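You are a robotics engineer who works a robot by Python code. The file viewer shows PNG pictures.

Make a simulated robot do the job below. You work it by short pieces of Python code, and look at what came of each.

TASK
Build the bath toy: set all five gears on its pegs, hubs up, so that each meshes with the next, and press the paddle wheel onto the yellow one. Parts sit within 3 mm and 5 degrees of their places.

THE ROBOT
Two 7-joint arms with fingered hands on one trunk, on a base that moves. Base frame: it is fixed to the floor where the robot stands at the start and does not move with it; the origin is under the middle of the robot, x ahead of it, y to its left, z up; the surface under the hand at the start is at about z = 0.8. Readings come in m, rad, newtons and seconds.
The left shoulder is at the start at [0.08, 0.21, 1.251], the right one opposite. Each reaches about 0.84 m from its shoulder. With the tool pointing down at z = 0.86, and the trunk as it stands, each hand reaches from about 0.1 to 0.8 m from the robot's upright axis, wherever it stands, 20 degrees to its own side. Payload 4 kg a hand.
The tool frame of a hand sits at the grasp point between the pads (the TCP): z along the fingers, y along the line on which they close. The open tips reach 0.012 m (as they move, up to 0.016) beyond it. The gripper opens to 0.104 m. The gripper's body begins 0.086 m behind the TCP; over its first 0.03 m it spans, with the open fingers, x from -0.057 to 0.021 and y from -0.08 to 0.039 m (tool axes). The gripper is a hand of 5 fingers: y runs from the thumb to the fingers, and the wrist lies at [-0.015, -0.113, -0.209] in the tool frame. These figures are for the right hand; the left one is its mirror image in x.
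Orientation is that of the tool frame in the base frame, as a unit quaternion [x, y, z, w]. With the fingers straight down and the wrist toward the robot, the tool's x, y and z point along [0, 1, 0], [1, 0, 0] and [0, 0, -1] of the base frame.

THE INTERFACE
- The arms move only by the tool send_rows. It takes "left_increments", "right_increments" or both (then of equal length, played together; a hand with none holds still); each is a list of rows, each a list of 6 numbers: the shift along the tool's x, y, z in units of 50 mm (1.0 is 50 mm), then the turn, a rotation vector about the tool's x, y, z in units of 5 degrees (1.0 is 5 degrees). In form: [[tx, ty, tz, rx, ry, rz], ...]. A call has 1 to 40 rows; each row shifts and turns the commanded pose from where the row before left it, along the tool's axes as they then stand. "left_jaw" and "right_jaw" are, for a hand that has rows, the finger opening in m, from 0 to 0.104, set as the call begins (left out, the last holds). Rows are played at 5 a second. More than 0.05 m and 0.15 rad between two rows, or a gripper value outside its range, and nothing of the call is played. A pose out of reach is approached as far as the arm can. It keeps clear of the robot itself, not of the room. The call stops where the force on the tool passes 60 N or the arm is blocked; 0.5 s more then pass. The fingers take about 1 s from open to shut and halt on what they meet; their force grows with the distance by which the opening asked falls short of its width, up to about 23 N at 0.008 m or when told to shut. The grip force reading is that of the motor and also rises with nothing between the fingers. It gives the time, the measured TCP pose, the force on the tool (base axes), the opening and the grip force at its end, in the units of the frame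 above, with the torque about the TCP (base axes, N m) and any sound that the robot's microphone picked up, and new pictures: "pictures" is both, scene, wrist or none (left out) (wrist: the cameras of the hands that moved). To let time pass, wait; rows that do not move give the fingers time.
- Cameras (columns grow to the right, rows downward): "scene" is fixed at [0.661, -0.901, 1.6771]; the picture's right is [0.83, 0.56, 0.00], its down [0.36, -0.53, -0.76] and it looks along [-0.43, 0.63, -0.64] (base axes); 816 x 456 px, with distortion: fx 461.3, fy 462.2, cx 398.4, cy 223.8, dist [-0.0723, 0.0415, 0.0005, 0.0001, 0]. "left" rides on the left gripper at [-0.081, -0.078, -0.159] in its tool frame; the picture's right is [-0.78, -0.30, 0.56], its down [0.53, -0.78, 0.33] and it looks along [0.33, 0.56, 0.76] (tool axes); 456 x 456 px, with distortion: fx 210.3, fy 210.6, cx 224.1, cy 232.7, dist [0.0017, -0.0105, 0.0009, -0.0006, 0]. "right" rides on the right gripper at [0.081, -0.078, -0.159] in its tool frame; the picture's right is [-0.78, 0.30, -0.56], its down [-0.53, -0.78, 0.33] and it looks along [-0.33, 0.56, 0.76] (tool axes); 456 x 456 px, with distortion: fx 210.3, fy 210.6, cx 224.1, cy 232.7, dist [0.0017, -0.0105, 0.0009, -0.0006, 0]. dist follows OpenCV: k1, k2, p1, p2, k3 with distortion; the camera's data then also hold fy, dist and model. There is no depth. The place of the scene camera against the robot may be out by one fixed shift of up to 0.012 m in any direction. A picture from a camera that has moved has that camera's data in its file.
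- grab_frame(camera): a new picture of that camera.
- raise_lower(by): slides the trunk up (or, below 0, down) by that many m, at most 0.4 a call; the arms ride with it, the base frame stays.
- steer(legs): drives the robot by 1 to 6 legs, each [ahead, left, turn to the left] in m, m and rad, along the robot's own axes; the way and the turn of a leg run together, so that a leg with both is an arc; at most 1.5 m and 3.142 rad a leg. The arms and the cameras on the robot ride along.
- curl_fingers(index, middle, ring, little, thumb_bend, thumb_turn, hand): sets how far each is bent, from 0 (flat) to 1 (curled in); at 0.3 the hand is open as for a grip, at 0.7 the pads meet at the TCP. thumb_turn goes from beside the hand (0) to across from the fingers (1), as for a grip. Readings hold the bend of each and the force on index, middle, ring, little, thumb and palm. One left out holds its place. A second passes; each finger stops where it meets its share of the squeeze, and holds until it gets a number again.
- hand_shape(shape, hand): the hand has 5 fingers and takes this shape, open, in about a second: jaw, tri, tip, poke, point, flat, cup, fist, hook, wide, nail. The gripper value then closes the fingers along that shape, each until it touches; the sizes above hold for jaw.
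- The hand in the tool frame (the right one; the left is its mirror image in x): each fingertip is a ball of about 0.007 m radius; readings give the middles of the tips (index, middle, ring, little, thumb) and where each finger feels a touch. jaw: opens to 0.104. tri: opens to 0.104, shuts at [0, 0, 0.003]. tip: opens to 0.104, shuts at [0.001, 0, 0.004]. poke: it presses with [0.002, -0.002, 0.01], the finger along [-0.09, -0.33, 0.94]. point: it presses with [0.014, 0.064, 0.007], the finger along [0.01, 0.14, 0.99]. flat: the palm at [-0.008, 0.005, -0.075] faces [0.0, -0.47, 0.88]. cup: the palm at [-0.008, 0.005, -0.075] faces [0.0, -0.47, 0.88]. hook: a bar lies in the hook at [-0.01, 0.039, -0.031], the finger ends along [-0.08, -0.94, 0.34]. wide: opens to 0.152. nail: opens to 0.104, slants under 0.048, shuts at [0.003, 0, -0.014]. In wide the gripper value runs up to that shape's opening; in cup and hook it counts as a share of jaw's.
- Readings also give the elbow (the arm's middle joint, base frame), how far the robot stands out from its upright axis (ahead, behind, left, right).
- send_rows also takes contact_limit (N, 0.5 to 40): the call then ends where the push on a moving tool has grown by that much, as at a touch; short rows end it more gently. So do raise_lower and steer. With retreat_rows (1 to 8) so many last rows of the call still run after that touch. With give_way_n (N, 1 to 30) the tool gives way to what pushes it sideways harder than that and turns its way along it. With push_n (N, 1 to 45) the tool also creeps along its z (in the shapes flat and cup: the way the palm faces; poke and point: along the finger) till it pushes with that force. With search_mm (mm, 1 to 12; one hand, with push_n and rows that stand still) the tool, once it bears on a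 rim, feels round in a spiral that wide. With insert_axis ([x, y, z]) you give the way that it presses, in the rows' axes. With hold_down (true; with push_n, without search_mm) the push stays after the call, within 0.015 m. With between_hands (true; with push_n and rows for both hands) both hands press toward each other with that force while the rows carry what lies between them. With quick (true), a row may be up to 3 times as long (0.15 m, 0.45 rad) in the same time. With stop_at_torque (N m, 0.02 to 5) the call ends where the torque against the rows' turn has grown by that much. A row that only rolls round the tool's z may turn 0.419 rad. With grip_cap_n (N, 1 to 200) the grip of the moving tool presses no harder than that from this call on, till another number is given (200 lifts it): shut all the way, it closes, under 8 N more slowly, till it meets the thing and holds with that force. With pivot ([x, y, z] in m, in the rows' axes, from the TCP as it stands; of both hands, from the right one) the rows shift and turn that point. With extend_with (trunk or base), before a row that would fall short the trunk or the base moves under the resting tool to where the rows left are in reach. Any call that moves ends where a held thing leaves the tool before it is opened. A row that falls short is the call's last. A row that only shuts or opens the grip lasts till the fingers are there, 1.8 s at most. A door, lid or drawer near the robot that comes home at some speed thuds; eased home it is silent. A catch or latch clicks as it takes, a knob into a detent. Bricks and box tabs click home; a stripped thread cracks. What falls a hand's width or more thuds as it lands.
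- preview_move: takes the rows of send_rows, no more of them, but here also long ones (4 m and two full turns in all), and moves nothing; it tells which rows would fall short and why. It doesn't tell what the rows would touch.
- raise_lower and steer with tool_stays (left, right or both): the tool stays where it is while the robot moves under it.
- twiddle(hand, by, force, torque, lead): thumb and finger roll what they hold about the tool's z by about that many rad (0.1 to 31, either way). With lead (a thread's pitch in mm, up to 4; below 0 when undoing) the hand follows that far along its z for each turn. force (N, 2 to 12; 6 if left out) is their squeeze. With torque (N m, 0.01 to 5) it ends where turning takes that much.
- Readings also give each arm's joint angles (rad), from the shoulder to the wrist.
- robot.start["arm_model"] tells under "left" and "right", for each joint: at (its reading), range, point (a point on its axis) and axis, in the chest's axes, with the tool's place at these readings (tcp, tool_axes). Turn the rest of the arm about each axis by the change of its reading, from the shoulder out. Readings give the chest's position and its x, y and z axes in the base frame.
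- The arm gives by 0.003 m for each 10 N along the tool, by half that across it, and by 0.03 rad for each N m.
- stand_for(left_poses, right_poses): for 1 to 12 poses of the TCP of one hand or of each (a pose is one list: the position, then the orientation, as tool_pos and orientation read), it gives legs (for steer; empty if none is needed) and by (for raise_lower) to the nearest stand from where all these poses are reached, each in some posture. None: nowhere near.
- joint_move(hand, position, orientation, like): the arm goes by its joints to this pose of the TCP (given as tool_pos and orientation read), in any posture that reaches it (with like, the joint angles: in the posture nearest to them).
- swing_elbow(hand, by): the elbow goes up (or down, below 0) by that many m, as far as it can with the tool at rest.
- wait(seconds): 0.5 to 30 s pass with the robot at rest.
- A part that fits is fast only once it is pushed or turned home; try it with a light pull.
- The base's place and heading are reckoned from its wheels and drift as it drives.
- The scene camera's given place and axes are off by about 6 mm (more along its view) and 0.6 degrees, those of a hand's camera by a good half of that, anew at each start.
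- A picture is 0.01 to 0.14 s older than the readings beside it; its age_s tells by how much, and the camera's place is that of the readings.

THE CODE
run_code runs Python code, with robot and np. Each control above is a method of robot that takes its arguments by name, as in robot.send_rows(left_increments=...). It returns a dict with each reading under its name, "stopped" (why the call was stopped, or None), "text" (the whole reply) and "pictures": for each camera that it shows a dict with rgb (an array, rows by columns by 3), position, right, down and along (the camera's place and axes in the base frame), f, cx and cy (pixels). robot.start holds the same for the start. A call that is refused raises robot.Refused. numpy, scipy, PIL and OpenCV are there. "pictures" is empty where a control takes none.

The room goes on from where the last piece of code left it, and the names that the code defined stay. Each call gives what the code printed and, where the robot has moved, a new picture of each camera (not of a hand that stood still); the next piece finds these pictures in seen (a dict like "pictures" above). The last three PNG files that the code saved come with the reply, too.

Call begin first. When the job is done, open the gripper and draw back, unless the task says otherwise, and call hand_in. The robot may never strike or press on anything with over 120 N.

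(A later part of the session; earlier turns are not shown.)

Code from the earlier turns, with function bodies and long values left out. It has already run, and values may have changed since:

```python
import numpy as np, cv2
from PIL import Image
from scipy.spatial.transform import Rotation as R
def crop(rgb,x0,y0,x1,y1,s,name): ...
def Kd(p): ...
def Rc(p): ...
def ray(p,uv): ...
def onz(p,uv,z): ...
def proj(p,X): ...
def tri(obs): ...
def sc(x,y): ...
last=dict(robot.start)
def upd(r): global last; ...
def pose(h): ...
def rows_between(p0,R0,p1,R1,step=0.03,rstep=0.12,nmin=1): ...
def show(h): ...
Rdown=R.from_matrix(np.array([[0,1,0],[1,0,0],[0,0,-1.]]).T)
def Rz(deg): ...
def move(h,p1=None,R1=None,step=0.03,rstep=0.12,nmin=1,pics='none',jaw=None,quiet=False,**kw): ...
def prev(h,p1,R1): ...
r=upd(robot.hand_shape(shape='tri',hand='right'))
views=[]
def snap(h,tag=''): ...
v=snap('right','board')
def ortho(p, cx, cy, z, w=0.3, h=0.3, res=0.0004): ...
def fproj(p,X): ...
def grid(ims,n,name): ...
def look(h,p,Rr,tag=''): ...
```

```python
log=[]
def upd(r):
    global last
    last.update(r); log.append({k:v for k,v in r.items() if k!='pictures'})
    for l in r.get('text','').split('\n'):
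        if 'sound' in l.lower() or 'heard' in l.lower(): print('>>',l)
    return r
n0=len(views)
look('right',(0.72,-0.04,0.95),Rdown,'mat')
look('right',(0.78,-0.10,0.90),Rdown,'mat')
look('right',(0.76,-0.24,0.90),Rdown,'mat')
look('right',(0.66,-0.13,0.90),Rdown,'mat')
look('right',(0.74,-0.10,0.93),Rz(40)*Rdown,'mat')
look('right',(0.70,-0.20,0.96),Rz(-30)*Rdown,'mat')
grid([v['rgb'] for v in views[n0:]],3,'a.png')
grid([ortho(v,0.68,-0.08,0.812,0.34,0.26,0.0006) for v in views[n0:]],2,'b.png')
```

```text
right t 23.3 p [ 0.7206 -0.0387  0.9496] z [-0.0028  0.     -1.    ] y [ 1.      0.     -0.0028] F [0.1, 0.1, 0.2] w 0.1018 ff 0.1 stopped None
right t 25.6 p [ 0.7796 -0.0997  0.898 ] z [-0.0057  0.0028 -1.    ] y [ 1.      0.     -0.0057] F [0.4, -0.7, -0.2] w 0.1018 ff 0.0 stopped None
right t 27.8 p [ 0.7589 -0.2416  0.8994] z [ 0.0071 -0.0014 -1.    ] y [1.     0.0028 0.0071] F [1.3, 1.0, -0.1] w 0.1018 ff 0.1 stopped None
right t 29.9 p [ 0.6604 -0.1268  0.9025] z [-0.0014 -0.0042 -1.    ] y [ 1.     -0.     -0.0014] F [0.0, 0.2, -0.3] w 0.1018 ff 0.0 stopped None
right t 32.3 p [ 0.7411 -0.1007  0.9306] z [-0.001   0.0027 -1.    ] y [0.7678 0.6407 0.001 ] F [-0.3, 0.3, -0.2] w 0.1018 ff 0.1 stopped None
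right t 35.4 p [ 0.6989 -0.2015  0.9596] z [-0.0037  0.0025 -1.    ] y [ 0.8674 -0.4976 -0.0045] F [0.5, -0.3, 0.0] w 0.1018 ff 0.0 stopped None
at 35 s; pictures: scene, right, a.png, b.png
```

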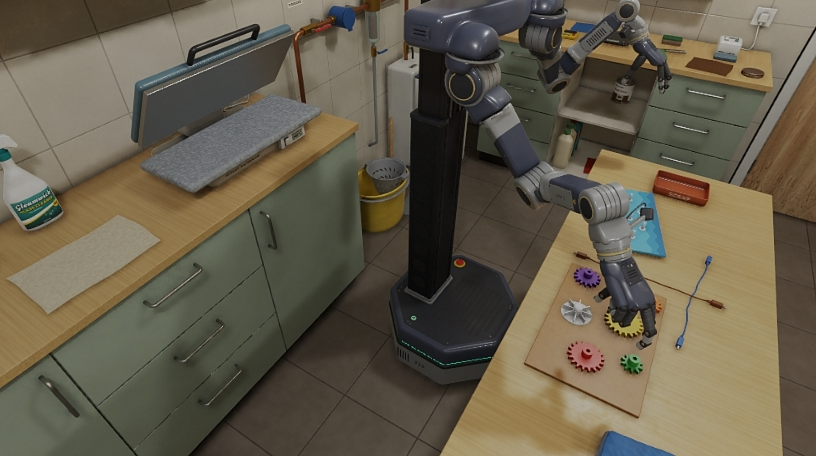

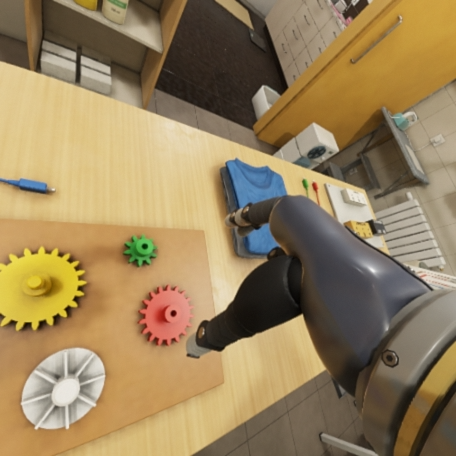

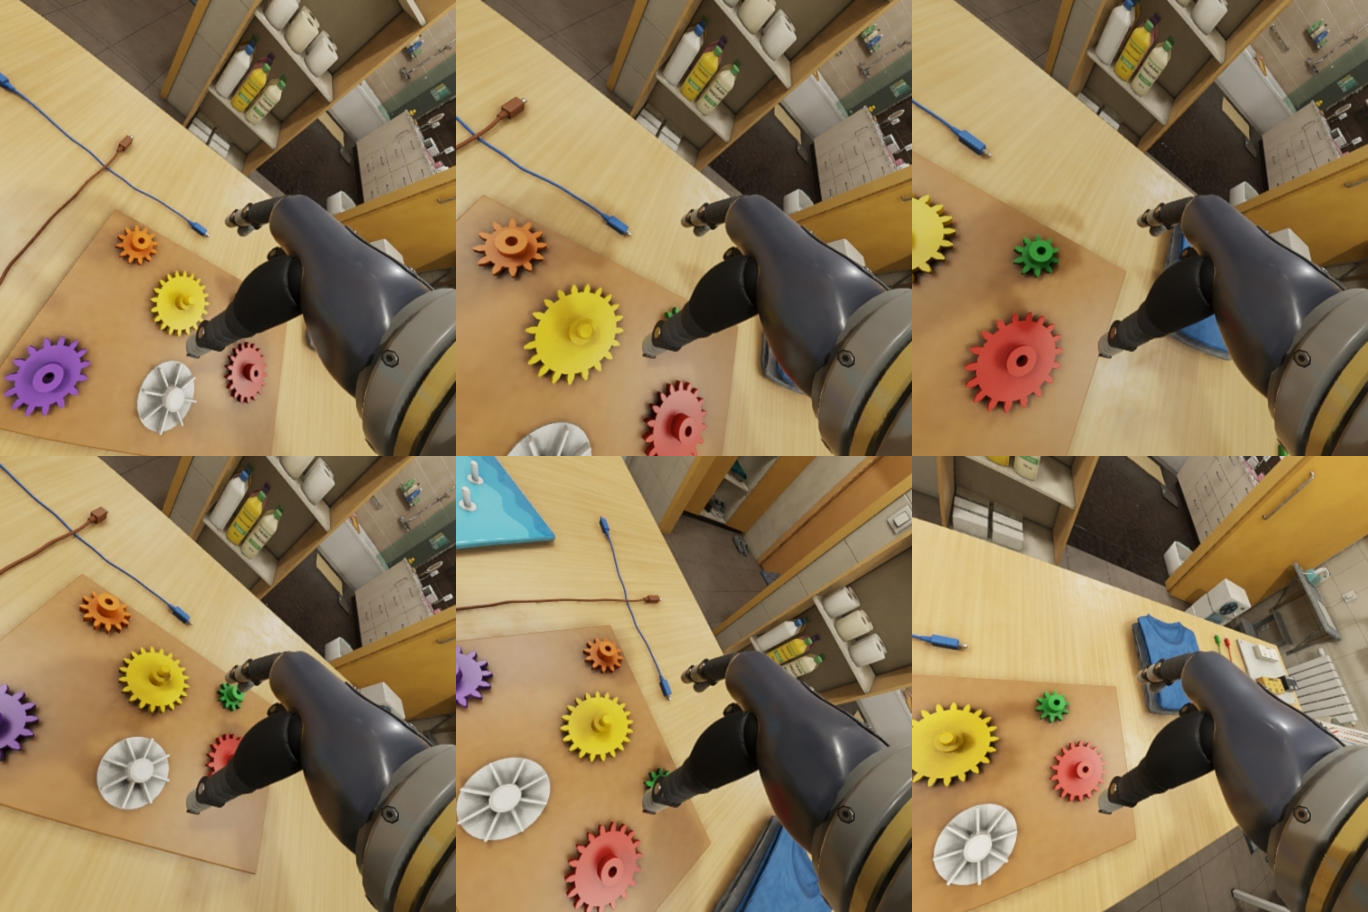

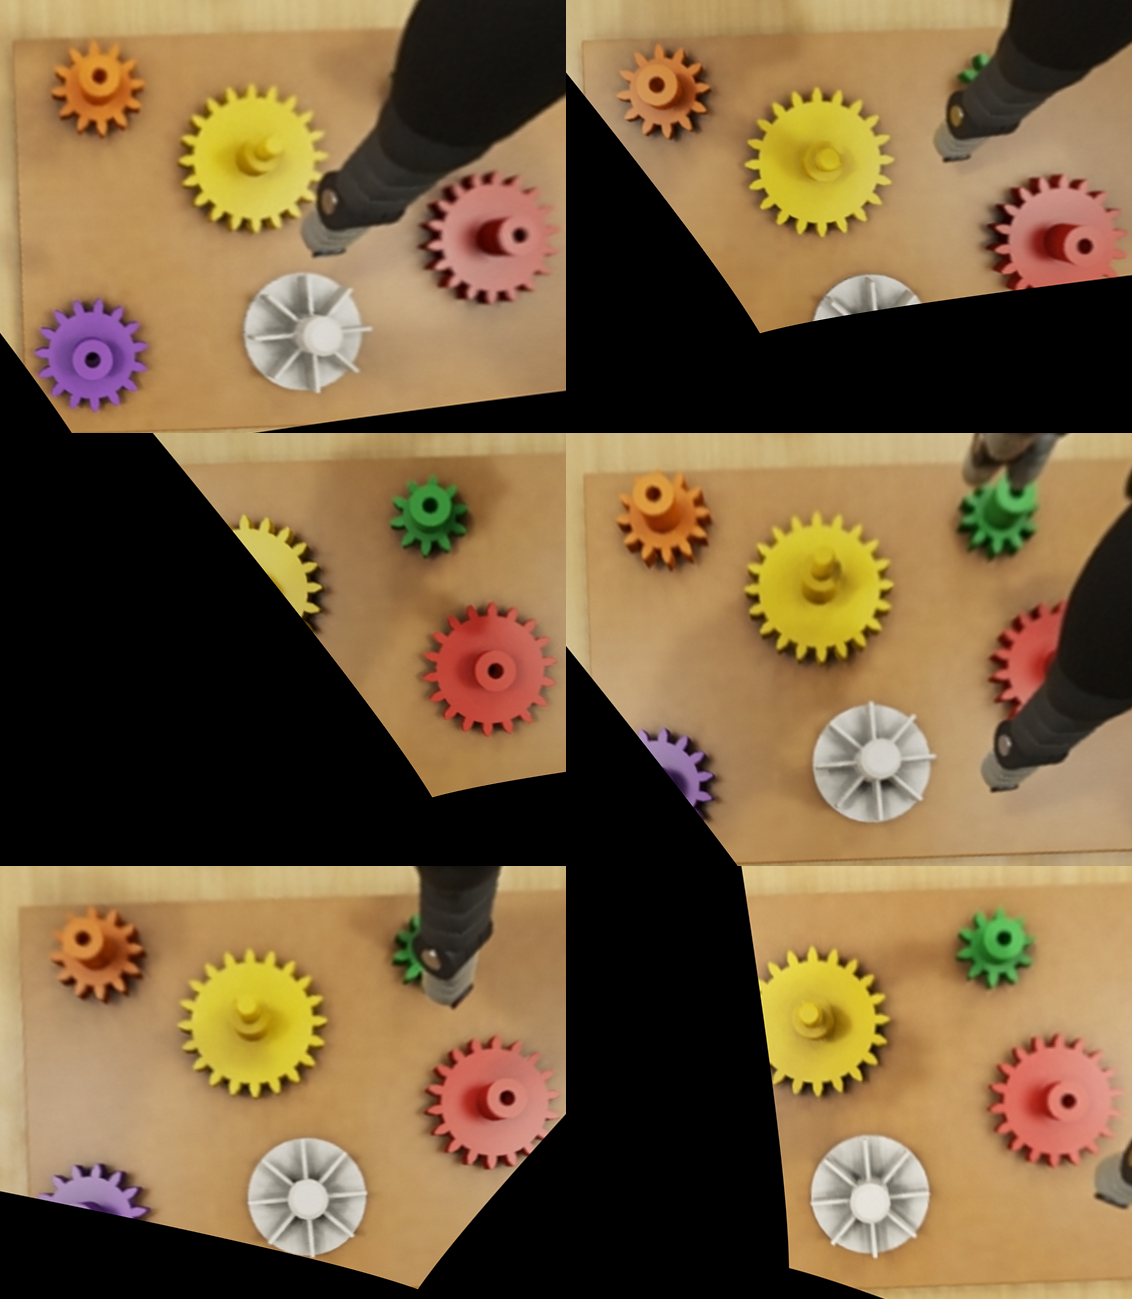

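```python
from scipy.optimize import least_squares
from scipy.ndimage import map_coordinates, gaussian_filter
import pickle
def sample(p,X):
    uv=fproj(p,X); im=p.setdefault('fl',np.asarray(p['rgb']).astype(np.float32))
    ok=(uv[:,0]>1)&(uv[:,0]<im.shape[1]-2)&(uv[:,1]>1)&(uv[:,1]<im.shape[0]-2)
    return np.stack([map_coordinates(im[...,c],[uv[:,1],uv[:,0]],order=1,mode='nearest') for c in range(3)],1),ok
def circ(p,c,r,rng=0.004,ch=(1,1,1),sign=-1,it=2):
    # maximise radial edge strength of a horizontal circle of radius r
    th=np.linspace(0,2*np.pi,48,endpoint=False); U=np.c_[np.cos(th),np.sin(th),0*th]
    c=np.array(c,float); ch=np.array(ch,float)/np.sum(np.abs(ch))
    for st,rg in [(0.0005,rng),(0.0001,0.0006)]:
        g=np.arange(-rg,rg+1e-9,st); gx,gy=np.meshgrid(g,g); C=c+np.c_[gx.ravel(),gy.ravel(),0*gx.ravel()]
        d=min(0.0009,r*0.4)
        a,o1=sample(p,(C[:,None]+U[None]*(r+d)).reshape(-1,3)); b,o2=sample(p,(C[:,None]+U[None]*(r-d)).reshape(-1,3))
        e=(sign*((a-b)@ch)).reshape(len(C),-1); e=np.sign(e)*np.sqrt(np.abs(e)+4)-2*np.sign(e)
        s=e.mean(1); k=s.argmax(); c=C[k]; ok=o1.reshape(len(C),-1)[k].all()
    return c,s[k],ok
def px(u,v,cx,cy,w,h,res): return cx-(v-(int(h/res)-1)/2)*res, cy-(u-(int(w/res)-1)/2)*res
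feat={}
for n,(u,v) in dict(orange=(98,88),yellow=(252,157),purple=(92,355),red=(489,236),green=(429,82),wheel=(305,330)).items():
    x,y=px(u,v,0.68,-0.08,0.34,0.26,0.0006); print(n,x,y)
    if n not in('yellow','wheel'): feat[n]=dict(X=np.array([x,y,0.831]),r=0.0045,sign=1,ch=(1,1,1),views=range(6,12))
for n,(u,v) in dict(P1=(399,255),P2=(307,226),P3=(262,297),P4=(177,261),P5=(95,336),d1=(412,322),d2=(344,328)).items():
    x,y=px(u,v,0.70,0.34,0.32,0.22,0.0006); print(n,x,y)
    feat[n]=dict(X=np.array([x,y,0.812]),r=dict(d1=0.004,d2=0.003).get(n,0.0093),sign=-1,ch=(1,0,0),views=range(1,6))
ims=[]
for n,f in feat.items():
    f['obs']={}
    for i in f['views']:
        c,s,ok=circ(views[i],f['X'],f['r'],0.006,f['ch'],f['sign'])
        im=ortho(views[i],c[0],c[1],c[2],0.03,0.03,0.00025).copy()
        cv2.circle(im,(60,60),int(f['r']/0.00025),(255,0,255),1); cv2.putText(im,f'{n[:2]}{i} {s:.1f}',(2,12),0,0.4,(0,0,0) if ok else (255,255,255),1)
        ims.append(im)
        if ok: f['obs'][i]=(fproj(views[i],c)[0],s)
grid(ims,10,'a.png')
```

```text
orange 0.7568 0.03069999999999999
yellow 0.7154 -0.061700000000000005
purple 0.5966 0.03429999999999998
red 0.668 -0.20389999999999997
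green 0.7604000000000001 -0.1679
wheel 0.6116 -0.0935
P1 0.6565 0.26020000000000004
P2 0.6738999999999999 0.3154
P3 0.6313 0.34240000000000004
P4 0.6528999999999999 0.3934
P5 0.6079 0.4426
d1 0.6163 0.2524
d2 0.6127 0.2932
at 35 s; pictures: a.png
```

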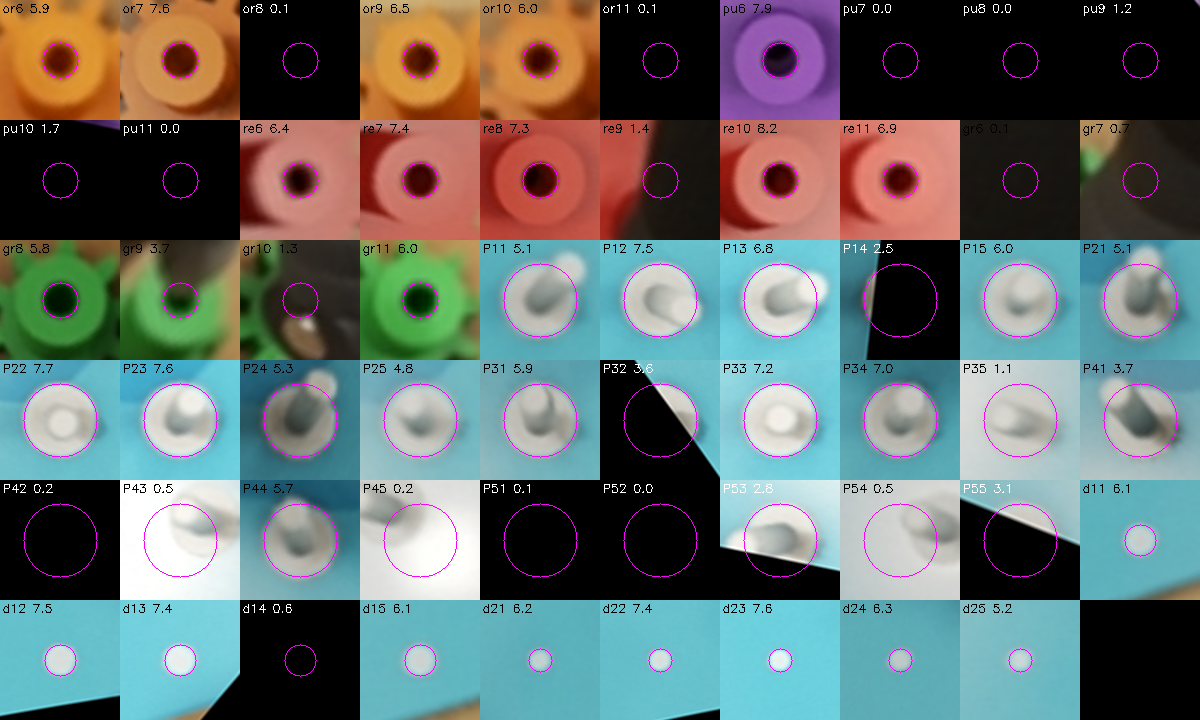

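```python
n1=len(views)
look('right',(0.66,-0.01,0.92),Rz(10)*Rdown,'mat')
look('right',(0.62,0.05,0.92),Rz(60)*Rdown,'mat')
look('right',(0.64,0.41,0.92),Rdown,'board')
look('right',(0.62,0.40,0.93),R.from_euler('y',20,degrees=True)*Rz(10)*Rdown,'board')
look('right',(0.60,0.34,0.93),R.from_euler('x',22,degrees=True)*Rz(10)*Rdown,'board')
look('right',(0.70,0.28,0.95),R.from_euler('y',-15,degrees=True)*Rz(30)*Rdown,'board')
grid([v['rgb'] for v in views[n1:]],3,'a.png')
```

```text
right t 37.9 p [ 0.6607 -0.0105  0.9192] z [ 0.0087 -0.0021 -1.    ] y [0.9861 0.1662 0.0082] F [0.0, -0.3, 0.0] w 0.1018 ff 0.1 stopped None
right t 40.5 p [0.6207 0.0513 0.9194] z [-0.0063 -0.0004 -1.    ] y [ 0.4969  0.8678 -0.0035] F [-0.3, 0.3, -0.4] w 0.1018 ff 0.0 stopped None
right t 43.9 p [0.6406 0.4094 0.9197] z [ 0.0057 -0.     -1.    ] y [ 1.     -0.0014  0.0057] F [-0.3, 0.9, -0.3] w 0.1018 ff 0.0 stopped None
right t 45.7 p [0.6191 0.4006 0.9313] z [-0.3496  0.0033 -0.9369] y [ 0.923   0.1725 -0.3439] F [-0.5, 0.2, 0.8] w 0.1018 ff 0.1 stopped None
right t 48.4 p [0.5989 0.3381 0.9286] z [ 0.0045  0.3726 -0.928 ] y [0.9841 0.1629 0.0702] F [1.1, 0.6, -0.2] w 0.1018 ff 0.1 stopped None
right t 51.2 p [0.7018 0.2815 0.9512] z [ 0.256   0.0039 -0.9667] y [0.8348 0.5034 0.2231] F [0.2, 0.2, 0.7] w 0.1018 ff 0.1 stopped None
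at 51 s; pictures: scene, right, a.png
```

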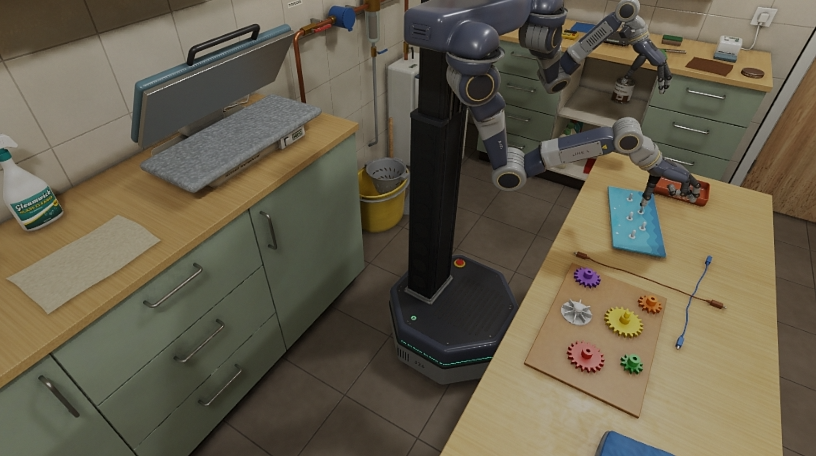

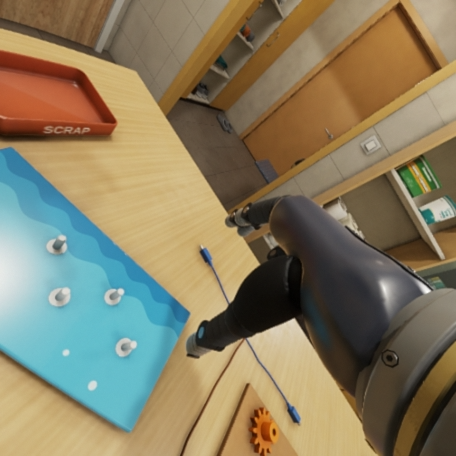

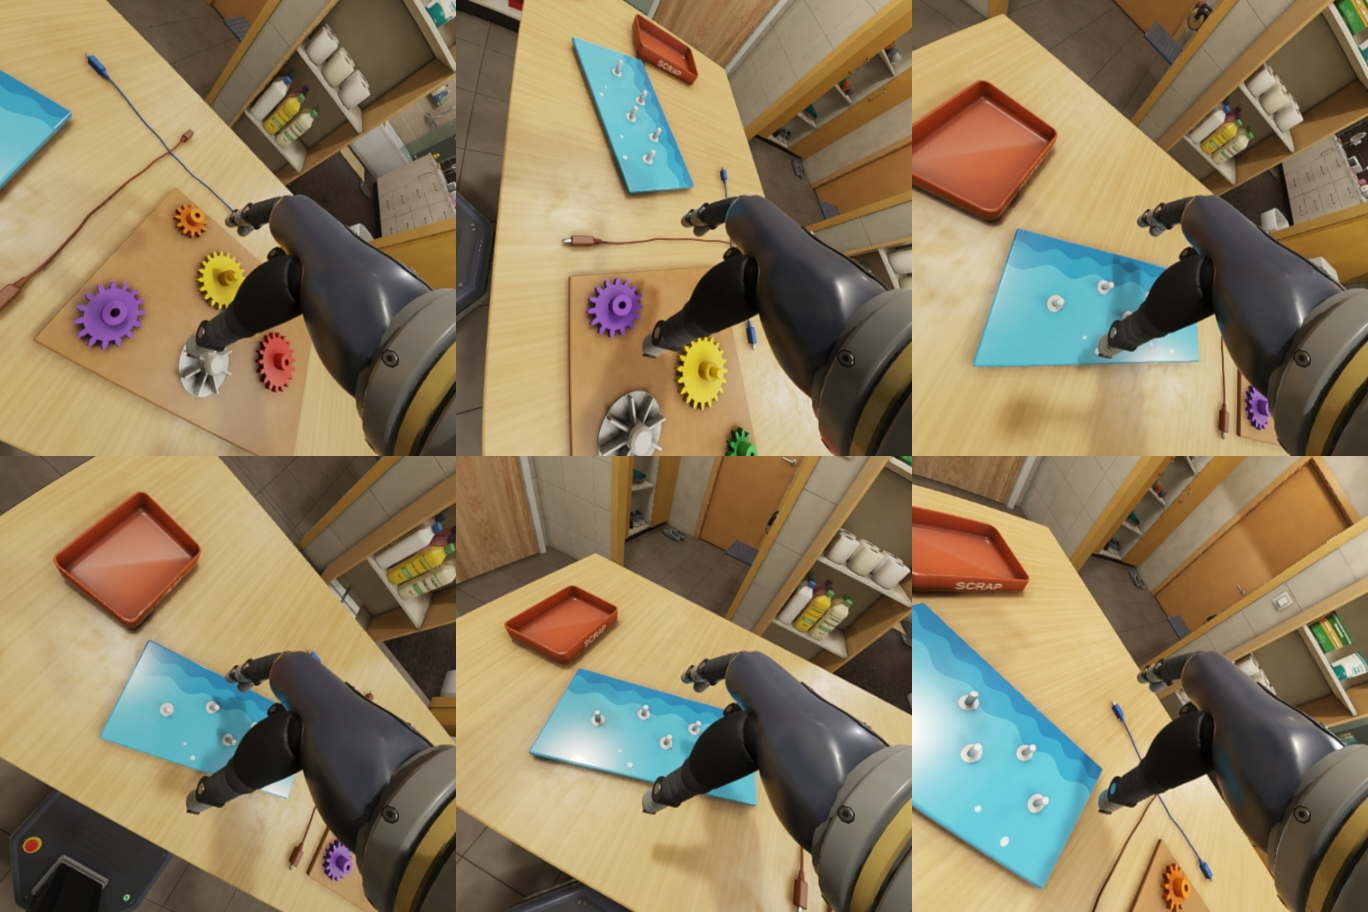

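```python
feat['d3']=dict(X=np.array([*px(191+0,371,0.70,0.34,0.32,0.22,0.0006),0.812]),r=0.0035,sign=-1,ch=(1,0,0),views=[],obs={})
feat['d3']['X'][:2]=feat['P5']['X'][:2]+np.array([-(303-257),-(265-143)])*0.0006
for n,f in feat.items():
    f['views']=[1,2,3,4,5,14,15,16,17] if n[0] in 'Pd' else list(range(6,14))
def detect(rng,thr=4.3,corr=lambda v:v):
    ims=[]
    for n,f in feat.items():
        f['obs']={}
        for i in f['views']:
            v=corr(views[i])
            c,s,ok=circ(v,f['X'],f['r'],rng,f['ch'],f['sign'])
            if ok and s>thr:
                f['obs'][i]=(fproj(v,c)[0],s)
                im=ortho(v,c[0],c[1],c[2],0.03,0.03,0.00025).copy()
                cv2.circle(im,(60,60),int(f['r']/0.00025),(255,0,255),1); cv2.putText(im,f'{n[:2]} {i} {s:.1f}',(2,12),0,0.4,(0,0,0),1)
                ims.append(im)
    grid(ims,11,'a.png')
HE={'right':np.zeros(6),'left':np.zeros(6)}
def corr(v,he=None):
    if v.get('hand','scene')=='scene': return v
    he=HE[v['hand']] if he is None else he
    M=Rc(v); M2=M@R.from_rotvec(he[3:]).as_matrix()
    w=dict(v); w['position']=np.array(v['position'])+M@he[:3]; w['right'],w['down'],w['along']=M2.T
    return w
def BA():
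    names=[n for n in feat if len(feat[n]['obs'])>=2]
    def res(x):
        out=[]; cv={i:corr(views[i],x[:6]) for i in range(len(views))}
        for k,n in enumerate(names):
            for i,(uv,s) in feat[n]['obs'].items(): out+=list(fproj(cv[i],x[6+3*k:9+3*k])[0]-uv)
        return np.r_[np.array(out)/0.3,x[:3]/0.004,x[3:6]/0.007]
    x0=np.r_[HE['right'],np.concatenate([feat[n]['X'] for n in names])]
    s=least_squares(res,x0,loss='soft_l1',x_scale=0.001)
    HE['right']=s.x[:6]; C=np.sqrt(np.diag(np.linalg.inv(s.jac.T@s.jac)))
    print('he',s.x[:6],C[:6],'rms px',np.sqrt(np.mean(s.fun[:-6]**2))*0.3)
    for k,n in enumerate(names):
        feat[n]['X']=s.x[6+3*k:9+3*k]; print(n,feat[n]['X'],C[6+3*k:9+3*k],{i:np.round(np.linalg.norm(fproj(corr(views[i]),feat[n]['X'])[0]-uv),1).item() for i,(uv,_) in feat[n]['obs'].items()})
detect(0.006); BA(); detect(0.002,corr=corr); BA()
for a,b in zip('1234','2345'): print(a,b,np.linalg.norm(feat['P'+a]['X'][:2]-feat['P'+b]['X'][:2]))
```

```text
he [ 0.0013 -0.0018  0.0004  0.0013 -0.0018 -0.0099] [0.0007 0.0008 0.0006 0.0024 0.0019 0.0021] rms px 0.5188465445467626
orange [0.7548 0.0297 0.8369] [0.0005 0.0004 0.0011] {6: 1.0, 7: 0.7, 9: 0.2, 10: 0.1, 12: 0.3}
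purple [0.599  0.033  0.8385] [0.0003 0.0003 0.0011] {6: 0.4, 12: 0.7, 13: 0.1}
red [ 0.67   -0.2044  0.8361] [0.0003 0.0004 0.001 ] {6: 0.6, 7: 1.7, 8: 0.1, 10: 0.1, 11: 0.4, 12: 0.3}
green [ 0.76   -0.168   0.8357] [0.0008 0.0004 0.0024] {8: 0.2, 11: 0.4}
P1 [0.6584 0.2625 0.8208] [0.0004 0.0005 0.0014] {1: 0.1, 2: 1.5, 3: 0.6, 5: 0.6, 17: 0.5}
P2 [0.6749 0.3152 0.8214] [0.0004 0.0003 0.001 ] {1: 0.2, 2: 0.7, 3: 1.2, 4: 1.1, 5: 0.2, 16: 0.2, 17: 0.8}
P3 [0.6326 0.3417 0.8235] [0.0003 0.0003 0.0013] {1: 0.1, 3: 1.0, 4: 0.7, 16: 0.4, 17: 0.5}
P4 [0.6555 0.3912 0.8137] [0.0004 0.0003 0.0013] {4: 0.3, 14: 0.1, 15: 0.4}
P5 [0.6107 0.4396 0.8169] [0.0006 0.0006 0.0034] {14: 0.0, 15: 0.0}
d1 [0.6194 0.2545 0.8206] [0.0003 0.0004 0.0011] {1: 0.1, 2: 1.7, 3: 0.7, 5: 1.0, 17: 0.4}
d2 [0.6155 0.2933 0.8211] [0.0003 0.0003 0.001 ] {1: 0.3, 2: 1.2, 3: 1.3, 4: 1.0, 5: 0.5, 17: 0.7}
d3 [0.5832 0.3665 0.8118] [0.0003 0.0003 0.0015] {4: 0.2, 14: 0.5, 15: 0.4, 16: 1.8}
he [ 0.0014 -0.0019  0.0007  0.0008 -0.002  -0.0099] [0.0007 0.0008 0.0005 0.0024 0.0019 0.0022] rms px 0.5244909103934121
orange [0.755  0.0296 0.8368] [0.0005 0.0004 0.001 ] {6: 0.9, 7: 0.9, 9: 0.2, 10: 0.1, 12: 0.2}
purple [0.5991 0.033  0.8384] [0.0003 0.0003 0.0011] {6: 0.3, 12: 0.7, 13: 0.1}
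red [ 0.6701 -0.2046  0.8358] [0.0003 0.0004 0.0011] {6: 0.6, 7: 1.7, 8: 0.2, 10: 0.2, 11: 0.3, 12: 0.3}
green [ 0.7602 -0.1681  0.8352] [0.0008 0.0004 0.0024] {8: 0.2, 11: 0.3}
P1 [0.6586 0.2624 0.821 ] [0.0004 0.0005 0.0014] {1: 0.1, 2: 1.4, 3: 0.7, 5: 0.6, 17: 0.6}
P2 [0.6751 0.3151 0.8214] [0.0004 0.0003 0.0011] {1: 0.2, 2: 0.7, 3: 1.3, 4: 0.9, 5: 0.3, 16: 0.2, 17: 0.8}
P3 [0.6328 0.3416 0.8235] [0.0003 0.0002 0.0012] {1: 0.2, 3: 1.3, 4: 0.5, 16: 0.3, 17: 0.6}
P4 [0.6554 0.3912 0.8143] [0.0004 0.0003 0.0013] {4: 0.4, 14: 0.1, 15: 0.3}
P5 [0.6107 0.4395 0.8175] [0.0006 0.0006 0.0034] {14: 0.1, 15: 0.1}
d1 [0.6194 0.2543 0.8204] [0.0003 0.0005 0.0011] {1: 0.0, 2: 1.7, 3: 1.0, 5: 1.0, 17: 0.5}
d2 [0.6156 0.2932 0.8211] [0.0003 0.0003 0.001 ] {1: 0.3, 2: 1.3, 3: 1.4, 4: 0.8, 5: 0.5, 17: 0.8}
d3 [0.5832 0.3676 0.8155] [0.0003 0.0002 0.0012] {1: 0.3, 4: 1.5, 14: 0.7, 15: 0.2, 16: 1.1}
1 2 0.055249899659212745
2 3 0.04990143938439969
3 4 0.05450690317468085
4 5 0.06588490650194852
at 51 s; pictures: a.png
```

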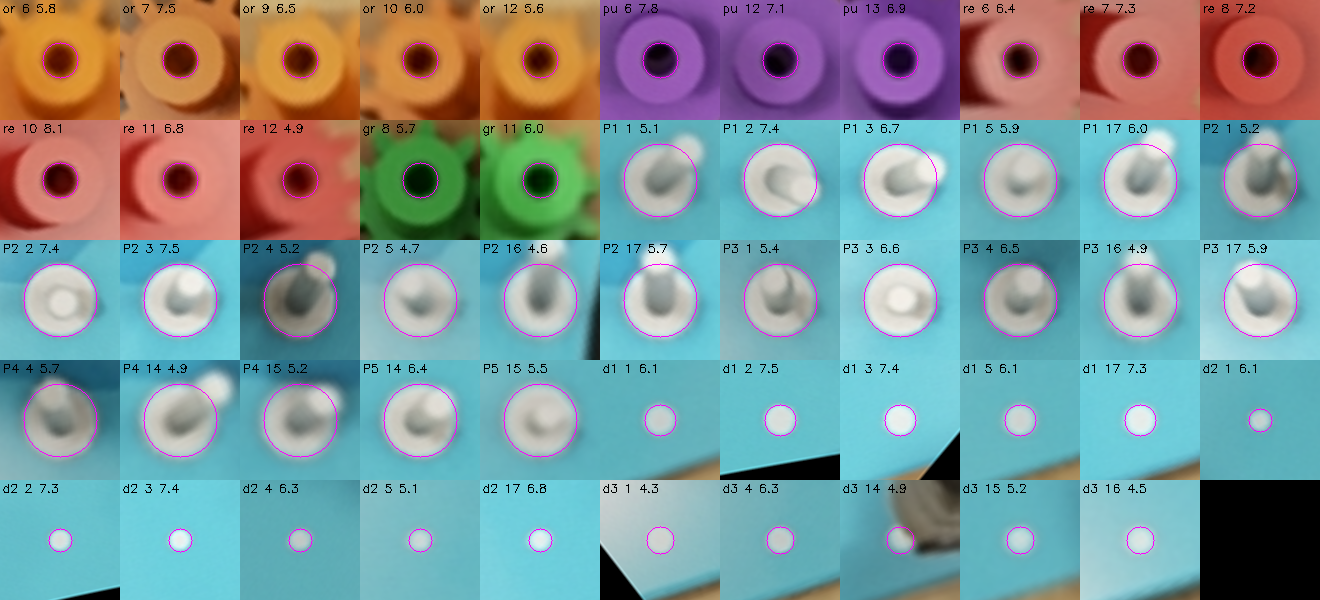

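```python
def BA2(sp=0.0006,sr=0.002):
    names=[n for n in feat if len(feat[n]['obs'])>=2]
    vs=sorted({i for n in names for i in feat[n]['obs']}); N=len(names)
    def res(x):
        out=[]; D=x[6+3*N:].reshape(-1,6); cv={i:corr(views[i],x[:6]+D[k]) for k,i in enumerate(vs)}
        X=x[6:6+3*N].reshape(-1,3)
        for k,n in enumerate(names):
            for i,(uv,s) in feat[n]['obs'].items(): out+=list(fproj(cv[i],X[k])[0]-uv)
        pl=[]
        for grp in (lambda n:n[0]=='P',lambda n:n[0]=='d',lambda n:n[0] not in 'Pd'):
            z=np.array([X[k,2] for k,n in enumerate(names) if grp(n)]); pl+=list((z-z.mean())/0.0003)
        return np.r_[np.array(out)/0.15,pl,x[:3]/0.004,x[3:6]/0.007,(D/np.array([sp]*3+[sr]*3)).ravel()]
    x0=np.r_[HE['right'],np.concatenate([feat[n]['X'] for n in names]),np.zeros(6*len(vs))]
    s=least_squares(res,x0,loss='soft_l1',x_scale=0.001)
    HE['right']=s.x[:6]; C=np.sqrt(np.diag(np.linalg.inv(s.jac.T@s.jac)))
    print('he',s.x[:6],C[:6],'cost',s.cost,len(s.fun)-len(x0))
    for k,n in enumerate(names):
        feat[n]['X']=s.x[6+3*k:9+3*k]; print(n,feat[n]['X'],C[6+3*k:9+3*k])
    for k,i in enumerate(vs): views[i]['d']=s.x[6+3*N:].reshape(-1,6)[k]; print(i,views[i]['d'])
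BA2()
for a,b in zip('1234','2345'): print(a,b,np.linalg.norm(feat['P'+a]['X'][:2]-feat['P'+b]['X'][:2]))
def cv_(i): return corr(views[i],HE['right']+views[i].get('d',0))
grid([ortho(cv_(i),*feat[n]['X'][:2],0.817,0.1,0.1,0.00025) for n,i in [('purple',6),('red',8),('green',8),('orange',7)]]+[ortho(cv_(7),0.7154,-0.0617,0.817,0.1,0.1,0.00025),ortho(cv_(10),0.6116,-0.0935,0.812,0.1,0.1,0.00025)],3,'a.png')
```

```text
he [ 0.0001 -0.0013  0.0003  0.0029  0.0032 -0.0082] [0.0012 0.0011 0.0014 0.0028 0.0028 0.0027] cost 19.314933517067928 84
orange [0.7561 0.03   0.8358] [0.0009 0.0007 0.0019]
purple [0.5992 0.0328 0.8359] [0.0007 0.0007 0.0019]
red [ 0.6699 -0.2043  0.8358] [0.0007 0.0007 0.0019]
green [ 0.7598 -0.1678  0.8358] [0.0009 0.0007 0.0019]
P1 [0.6591 0.262  0.8189] [0.0007 0.0008 0.0018]
P2 [0.6758 0.3154 0.819 ] [0.0007 0.0007 0.0019]
P3 [0.6336 0.3421 0.819 ] [0.0006 0.0006 0.0018]
P4 [0.6543 0.392  0.819 ] [0.0007 0.0007 0.0018]
P5 [0.611  0.4392 0.819 ] [0.0007 0.0007 0.0019]
d1 [0.6196 0.2536 0.8171] [0.0007 0.0008 0.0019]
d2 [0.6159 0.2932 0.8171] [0.0006 0.0007 0.0018]
d3 [0.5833 0.3679 0.8169] [0.0006 0.0006 0.0018]
1 [-0.     -0.     -0.0003 -0.0006 -0.0002  0.0003]
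2 [-0.0005 -0.0002  0.0007  0.0013 -0.0001  0.0016]
3 [ 0.0005  0.0003  0.0001 -0.0009  0.0014 -0.0002]
4 [ 0.0001 -0.0007  0.0002  0.0017  0.0005  0.0011]
5 [-0.0002 -0.      0.0002  0.0006 -0.0006 -0.0005]
6 [ 0.0001  0.0002  0.0002 -0.0005  0.0008 -0.0006]
7 [ 0.0003 -0.0012  0.0001  0.0016  0.0007  0.0001]
8 [ 0.0001 -0.0001 -0.0003 -0.     -0.0001  0.0003]
9 [-0.0001 -0.0001 -0.0001  0.0003 -0.0003  0.    ]
10 [ 0.0002  0.     -0.0001 -0.0003  0.0004  0.    ]
11 [-0.0003  0.0004  0.0001 -0.0011 -0.0007 -0.0002]
12 [-0.0003 -0.0001  0.0001  0.0004 -0.0011  0.0003]
13 [-0.0003  0.0002 -0.0001 -0.0007 -0.0008  0.0001]
14 [ 0.0005 -0.0001  0.0002  0.0006  0.0012 -0.0017]
15 [ 0.0002  0.0001  0.0001 -0.0003  0.0008 -0.0001]
16 [-0.0006  0.0001 -0.0005 -0.0002 -0.0015  0.    ]
17 [ 0.0001  0.0004 -0.0005 -0.0012 -0.0002 -0.0012]
1 2 0.05602121217672124
2 3 0.04992892826532838
3 4 0.0540776352596623
4 5 0.06404478170399036
at 51 s; pictures: a.png
```

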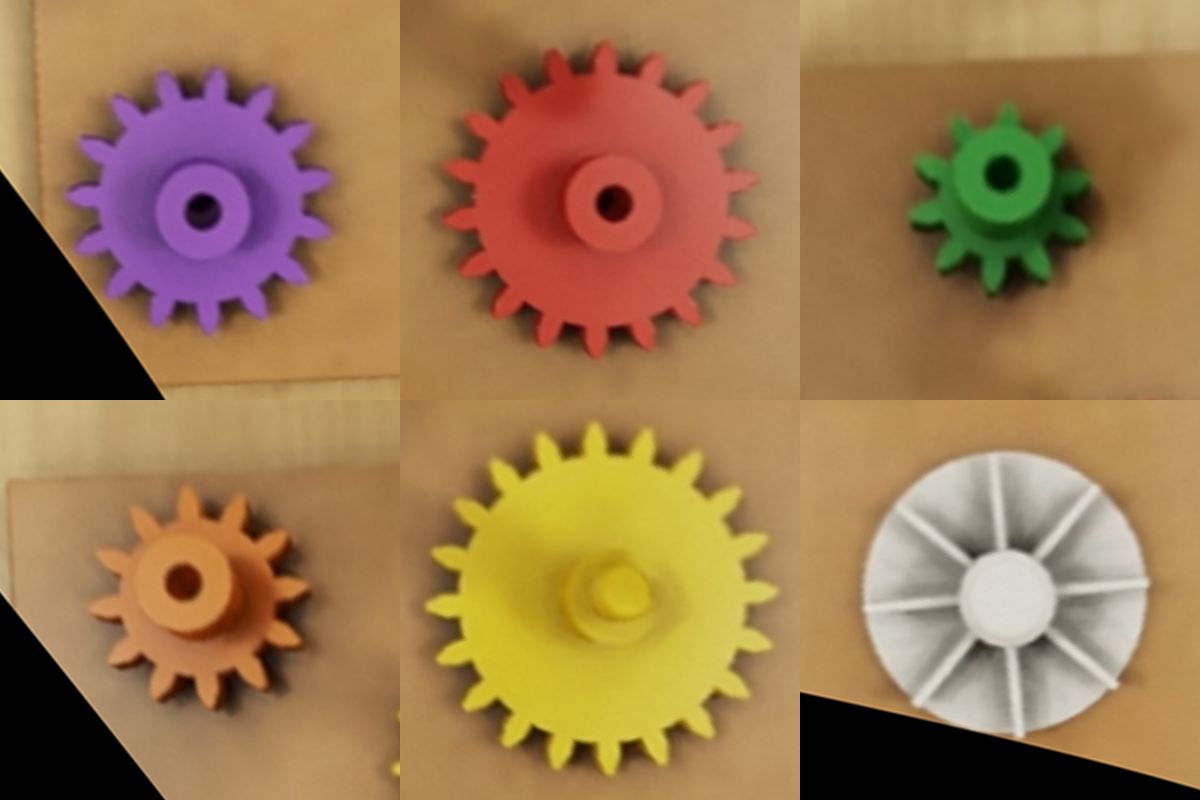

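```python
NT=dict(green=10,orange=12,purple=15,red=18,yellow=20)
def outline(N,m=5):
    rp=N*0.002; pts=[];nr=[]
    prof=[(rp-0.0042,0.0026),(rp,0.0024),(rp+0.0037,0.0008)]
    for k in range(N):
        a=2*np.pi*k/N; M=np.array([[np.cos(a),-np.sin(a)],[np.sin(a),np.cos(a)]])
        for sg in(1,-1):
            for (r0,w0),(r1,w1) in zip(prof[:-1],prof[1:]):
                t=np.array([r1-r0,w1-w0]);n=np.array([-t[1],t[0]])/np.linalg.norm(t)
                for f in (0.35,0.75):
                    pts.append(M@np.array([r0+f*t[0],sg*(w0+f*t[1])])); nr.append(M@(n*[1,sg]))
        for da in (-0.0012,0.0012):
            b=a+np.pi/N+da/rp; pts.append((rp-0.0042)*np.array([np.cos(b),np.sin(b)])); nr.append(np.array([np.cos(b),np.sin(b)]))
    return np.c_[pts,np.zeros(len(pts))],np.c_[nr,np.zeros(len(pts))]
def ring(r,z,n=40):
    th=np.linspace(0,2*np.pi,n,endpoint=False); U=np.c_[np.cos(th),np.sin(th),0*th]
    return U*r+[0,0,z],U
def escore(v,Pw,Nw,d=0.0007):
    a,o1=sample(v,Pw+Nw*d); b,o2=sample(v,Pw-Nw*d)
    return np.sqrt(np.linalg.norm(a-b,axis=1)+9)*(o1&o2)
from scipy.optimize import minimize
def fit_flat(vs,pts,nr,x0,N=None):
    def sc_(x):
        Q=Rz(x[3]); return np.mean([escore(v,Q.apply(pts)+x[:3]/1000,Q.apply(nr)).mean() for v in vs])
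    best=None
    for dz in np.arange(-6,6.1,1.5):
        for ph in (np.arange(0,360/N,360/N/12) if N else [0]):
            x=np.r_[np.array(x0)*1000+[0,0,dz],ph]; s=sc_(x)
            if best is None or s>best[0]: best=(s,x)
    o=minimize(lambda x:-sc_(x),best[1],method='Nelder-Mead',options=dict(initial_simplex=np.vstack([best[1],best[1]+np.eye(4)]),xatol=0.02,fatol=1e-4))
    return o.x,-o.fun
G={}
for n,vi,xy in [('red',[6,7,8,10,11],None),('green',[8,11],None),('orange',[6,7,9,10,12],None),('purple',[6,12,13],None),('yellow',[6,7,9,10,11],(0.7154,-0.0617))]:
    xy=feat[n]['X'][:2] if xy is None else xy
    x,s=fit_flat([cv_(i) for i in vi],*outline(NT[n]),[*xy,0.817],NT[n]); G[n]=x; print(n,x,s)
def zscan(vi,xy,rs,zs):
    vs=[cv_(i) for i in vi]; out=[]
    for r in rs:
        row=[]
        for z in zs:
            p,n=ring(r,z); row.append(np.mean([escore(v,p+[*xy,0],n,0.0006).mean() for v in vs]))
        out.append(row)
    return np.array(out)
import matplotlib; matplotlib.use('Agg'); import matplotlib.pyplot as plt
fig,ax=plt.subplots(1,4,figsize=(16,6))
zs=np.arange(0.800,0.87,0.0005)
for a,(t,vi,xy,rm) in zip(ax,[('P2',[1,2,3,4,5,16,17],feat['P2']['X'][:2],0.015),('red',[6,7,8,10,11],G['red'][:2]/1000,0.015),('yellow',[6,7,9,10,11,12,13],G['yellow'][:2]/1000,0.015),('wheel',[6,9,10,11],(0.6124,-0.0937),0.04)]):
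    rs=np.arange(0.002,rm,0.00033 if rm<0.02 else 0.0005); M=zscan(vi,xy,rs,zs); a.imshow(M.T,origin='lower',extent=[rs[0],rs[-1],zs[0],zs[-1]],aspect='auto'); a.set_title(t)
plt.tight_layout(); plt.savefig('a.png',dpi=80)
```

```text
red [ 670.0836 -204.4797  818.8081   17.9914] 7.455422401428223
green [ 760.2218 -168.0303  818.5998   30.466 ] 6.750833511352539
orange [756.3902  30.112  818.875    6.1615] 7.777148246765137
purple [599.4185  32.8106 818.8745  16.0996] 8.6466064453125
yellow [715.5181 -61.7544 819.2923   2.4863] 9.189887046813965
Traceback (most recent call last):
  File "code12", line 45, in <module>
    import matplotlib; matplotlib.use('Agg'); import matplotlib.pyplot as plt
    ^^^^^^^^^^^^^^^^^
ModuleNotFoundError: No module named 'matplotlib'
at 51 s; pictures: none, as the robot has not moved
```

```python
zs=np.arange(0.800,0.87,0.0005); ims=[]
from scipy.ndimage import maximum_filter
for (t,vi,xy,rm) in [('P2',[1,2,3,4,5,16,17],feat['P2']['X'][:2],0.015),('red',[6,7,8,10,11],G['red'][:2]/1000,0.015),('yellow',[6,7,9,10,11,12,13],G['yellow'][:2]/1000,0.015),('wheel',[6,9,10,11],(0.6124,-0.0937),0.04)]:
    rs=np.arange(0.002,rm,0.00033 if rm<0.02 else 0.0005); M=zscan(vi,xy,rs,zs)
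    pk=np.argwhere((M==maximum_filter(M,5))); pk=sorted(pk,key=lambda k:-M[k[0],k[1]])[:7]
    print(t,[(round(rs[a]*1000,1).item(),round(zs[b]*1000,1).item(),round(M[a,b],1).item()) for a,b in pk])
    ims.append(cv2.resize(cv2.applyColorMap(((M.T[::-1]-M.min())/np.ptp(M)*255).astype(np.uint8),cv2.COLORMAP_VIRIDIS)[...,::-1],(300,560)))
grid(ims,4,'a.png')
def patch(v,X,half=0.06,out=450):
    uv=fproj(v,X)[0]; d=np.linalg.norm(np.array(X)-v['position'])
    # virtual upright camera looking at X
    a=(np.array(X)-v['position'])/d; r=np.cross(a,[0,0,1.]); r/=np.linalg.norm(r); dn=np.cross(a,r)
    u,w=np.meshgrid(np.linspace(-half,half,out),np.linspace(-half,half,out))
    uv=fproj(v,np.array(X)+u.reshape(-1,1)*r+w.reshape(-1,1)*dn).reshape(out,out,2).astype(np.float32)
    return cv2.remap(np.asarray(v['rgb']).astype(np.uint8),uv[...,0],uv[...,1],cv2.INTER_CUBIC)
grid([patch(cv_(13),[0.7155,-0.0617,0.83]),patch(cv_(12),[0.7155,-0.0617,0.83]),patch(cv_(13),[0.6124,-0.0937,0.82]),patch(cv_(6),[0.67,-0.2045,0.82]),patch(cv_(13),[0.665,0.29,0.82]),patch(cv_(16),[0.655,0.39,0.82])],3,'b.png')
```

```text
P2 [(8.9, 818.0, 7.800000190734863), (3.3, 840.5, 7.699999809265137), (3.6, 817.5, 6.800000190734863), (8.3, 827.5, 6.300000190734863), (6.6, 832.0, 6.0), (2.0, 805.5, 5.5), (4.6, 806.5, 5.400000095367432)]
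red [(4.3, 835.5, 10.699999809265137), (3.6, 826.5, 6.099999904632568), (10.9, 834.5, 6.099999904632568), (2.0, 823.0, 6.0), (11.2, 819.5, 6.0), (8.9, 811.5, 5.400000095367432), (9.6, 829.5, 5.400000095367432)]
yellow [(6.0, 835.0, 5.400000095367432), (4.6, 848.5, 5.300000190734863), (10.2, 818.0, 5.199999809265137), (10.9, 835.0, 5.0), (2.0, 830.0, 4.900000095367432), (3.3, 808.0, 4.800000190734863), (3.0, 804.5, 4.699999809265137)]
wheel [(35.0, 813.5, 7.199999809265137), (11.5, 835.5, 6.900000095367432), (11.0, 837.0, 6.900000095367432), (12.0, 853.0, 5.800000190734863), (14.5, 848.5, 5.400000095367432), (8.0, 859.5, 5.300000190734863), (17.0, 869.5, 5.099999904632568)]
at 51 s; pictures: a.png, b.png
```

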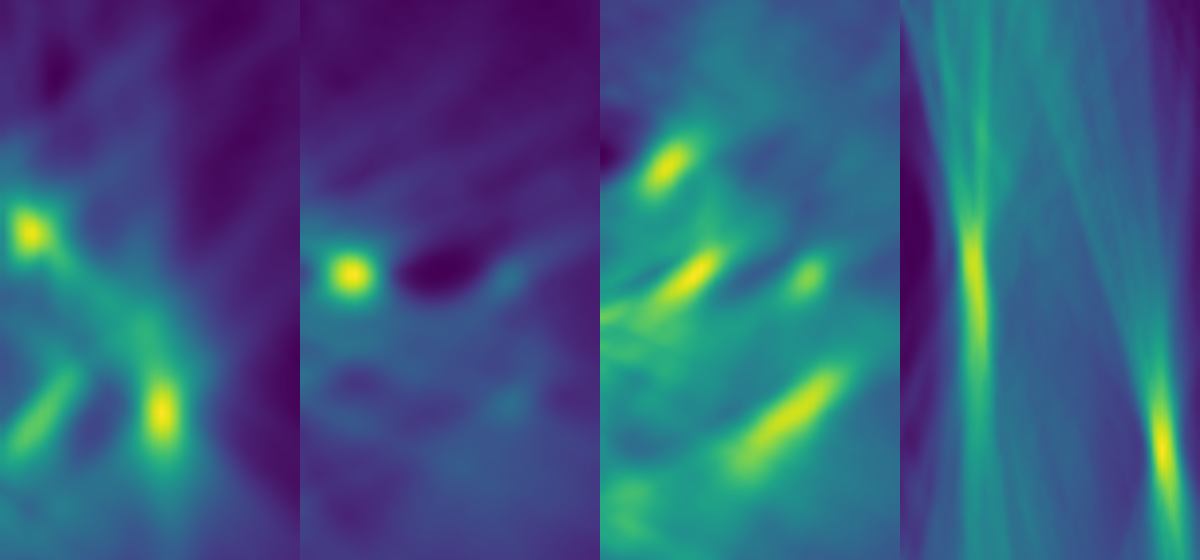

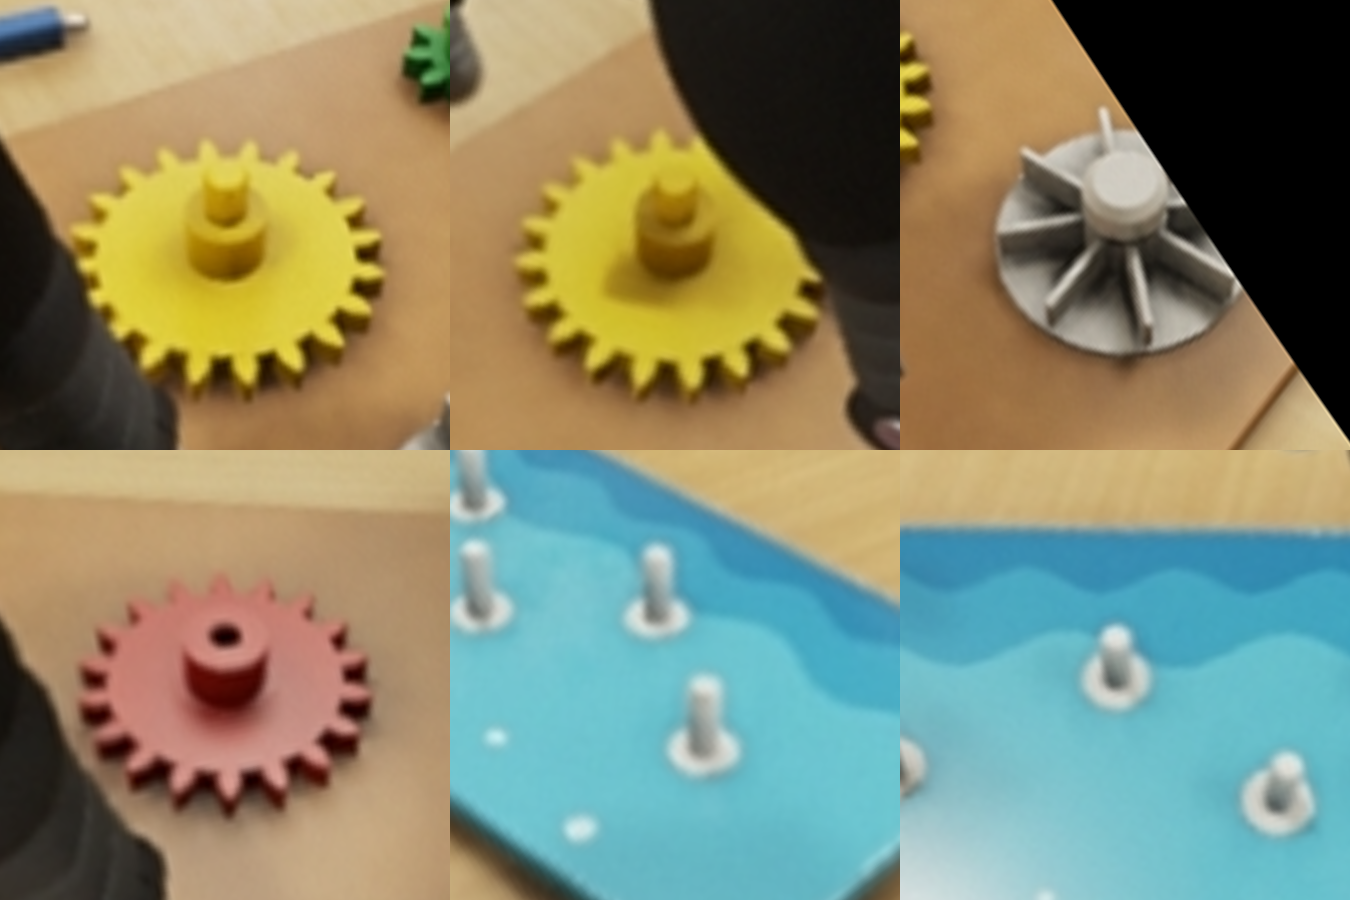

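```python
move('right',(0.67,-0.2045,0.93),Rdown)
def jaw(h,w,n=3,**kw):
    return upd(robot.send_rows(**{h+'_increments':[[0]*6]*n,h+'_jaw':w},pictures='none',**kw))
for w in (0.06,0.045,0.034,0.022,0.014):
    r=jaw('right',w); print(w,r['right_grip_width'],r['right_fingertips'])
v=snap('right'); crop(v['rgb'],150,190,330,370,5,'a.png')
jaw('right',0.04)
```

```text
right t 55.1 p [ 0.6691 -0.2044  0.9297] z [-0.0014  0.0014 -1.    ] y [ 1.     -0.0057 -0.0014] F [0.0, -0.3, -0.6] w 0.1018 ff 0.0 stopped None
0.06 0.0597 [[0.0093, 0.0368, 0.0042], [-0.0092, 0.0374, 0.004], [-0.0247, -0.0069, -0.0553], [-0.0362, -0.008, -0.0615], [0.0003, -0.0374, 0.0025]]
0.045 0.0444 [[0.008, 0.029, 0.0032], [-0.0071, 0.0299, 0.0046], [-0.0247, -0.0069, -0.0553], [-0.0362, -0.008, -0.0615], [0.0004, -0.0301, 0.0031]]
0.034 0.0341 [[0.0077, 0.0241, 0.0042], [-0.0075, 0.0242, 0.0039], [-0.0247, -0.0069, -0.0553], [-0.0363, -0.0088, -0.0616], [0.0002, -0.0239, 0.0029]]
0.022 0.0213 [[0.0077, 0.0178, 0.0037], [-0.0093, 0.0178, 0.0041], [-0.0247, -0.0069, -0.0553], [-0.0358, -0.0081, -0.0622], [0.0006, -0.0191, 0.0025]]
0.014 0.0143 [[0.0095, 0.0142, 0.0044], [-0.0088, 0.0142, 0.0029], [-0.024, -0.0072, -0.0559], [-0.0377, -0.0077, -0.0623], [0.0005, -0.0154, 0.0034]]
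at 63 s; pictures: scene, right, a.png
```

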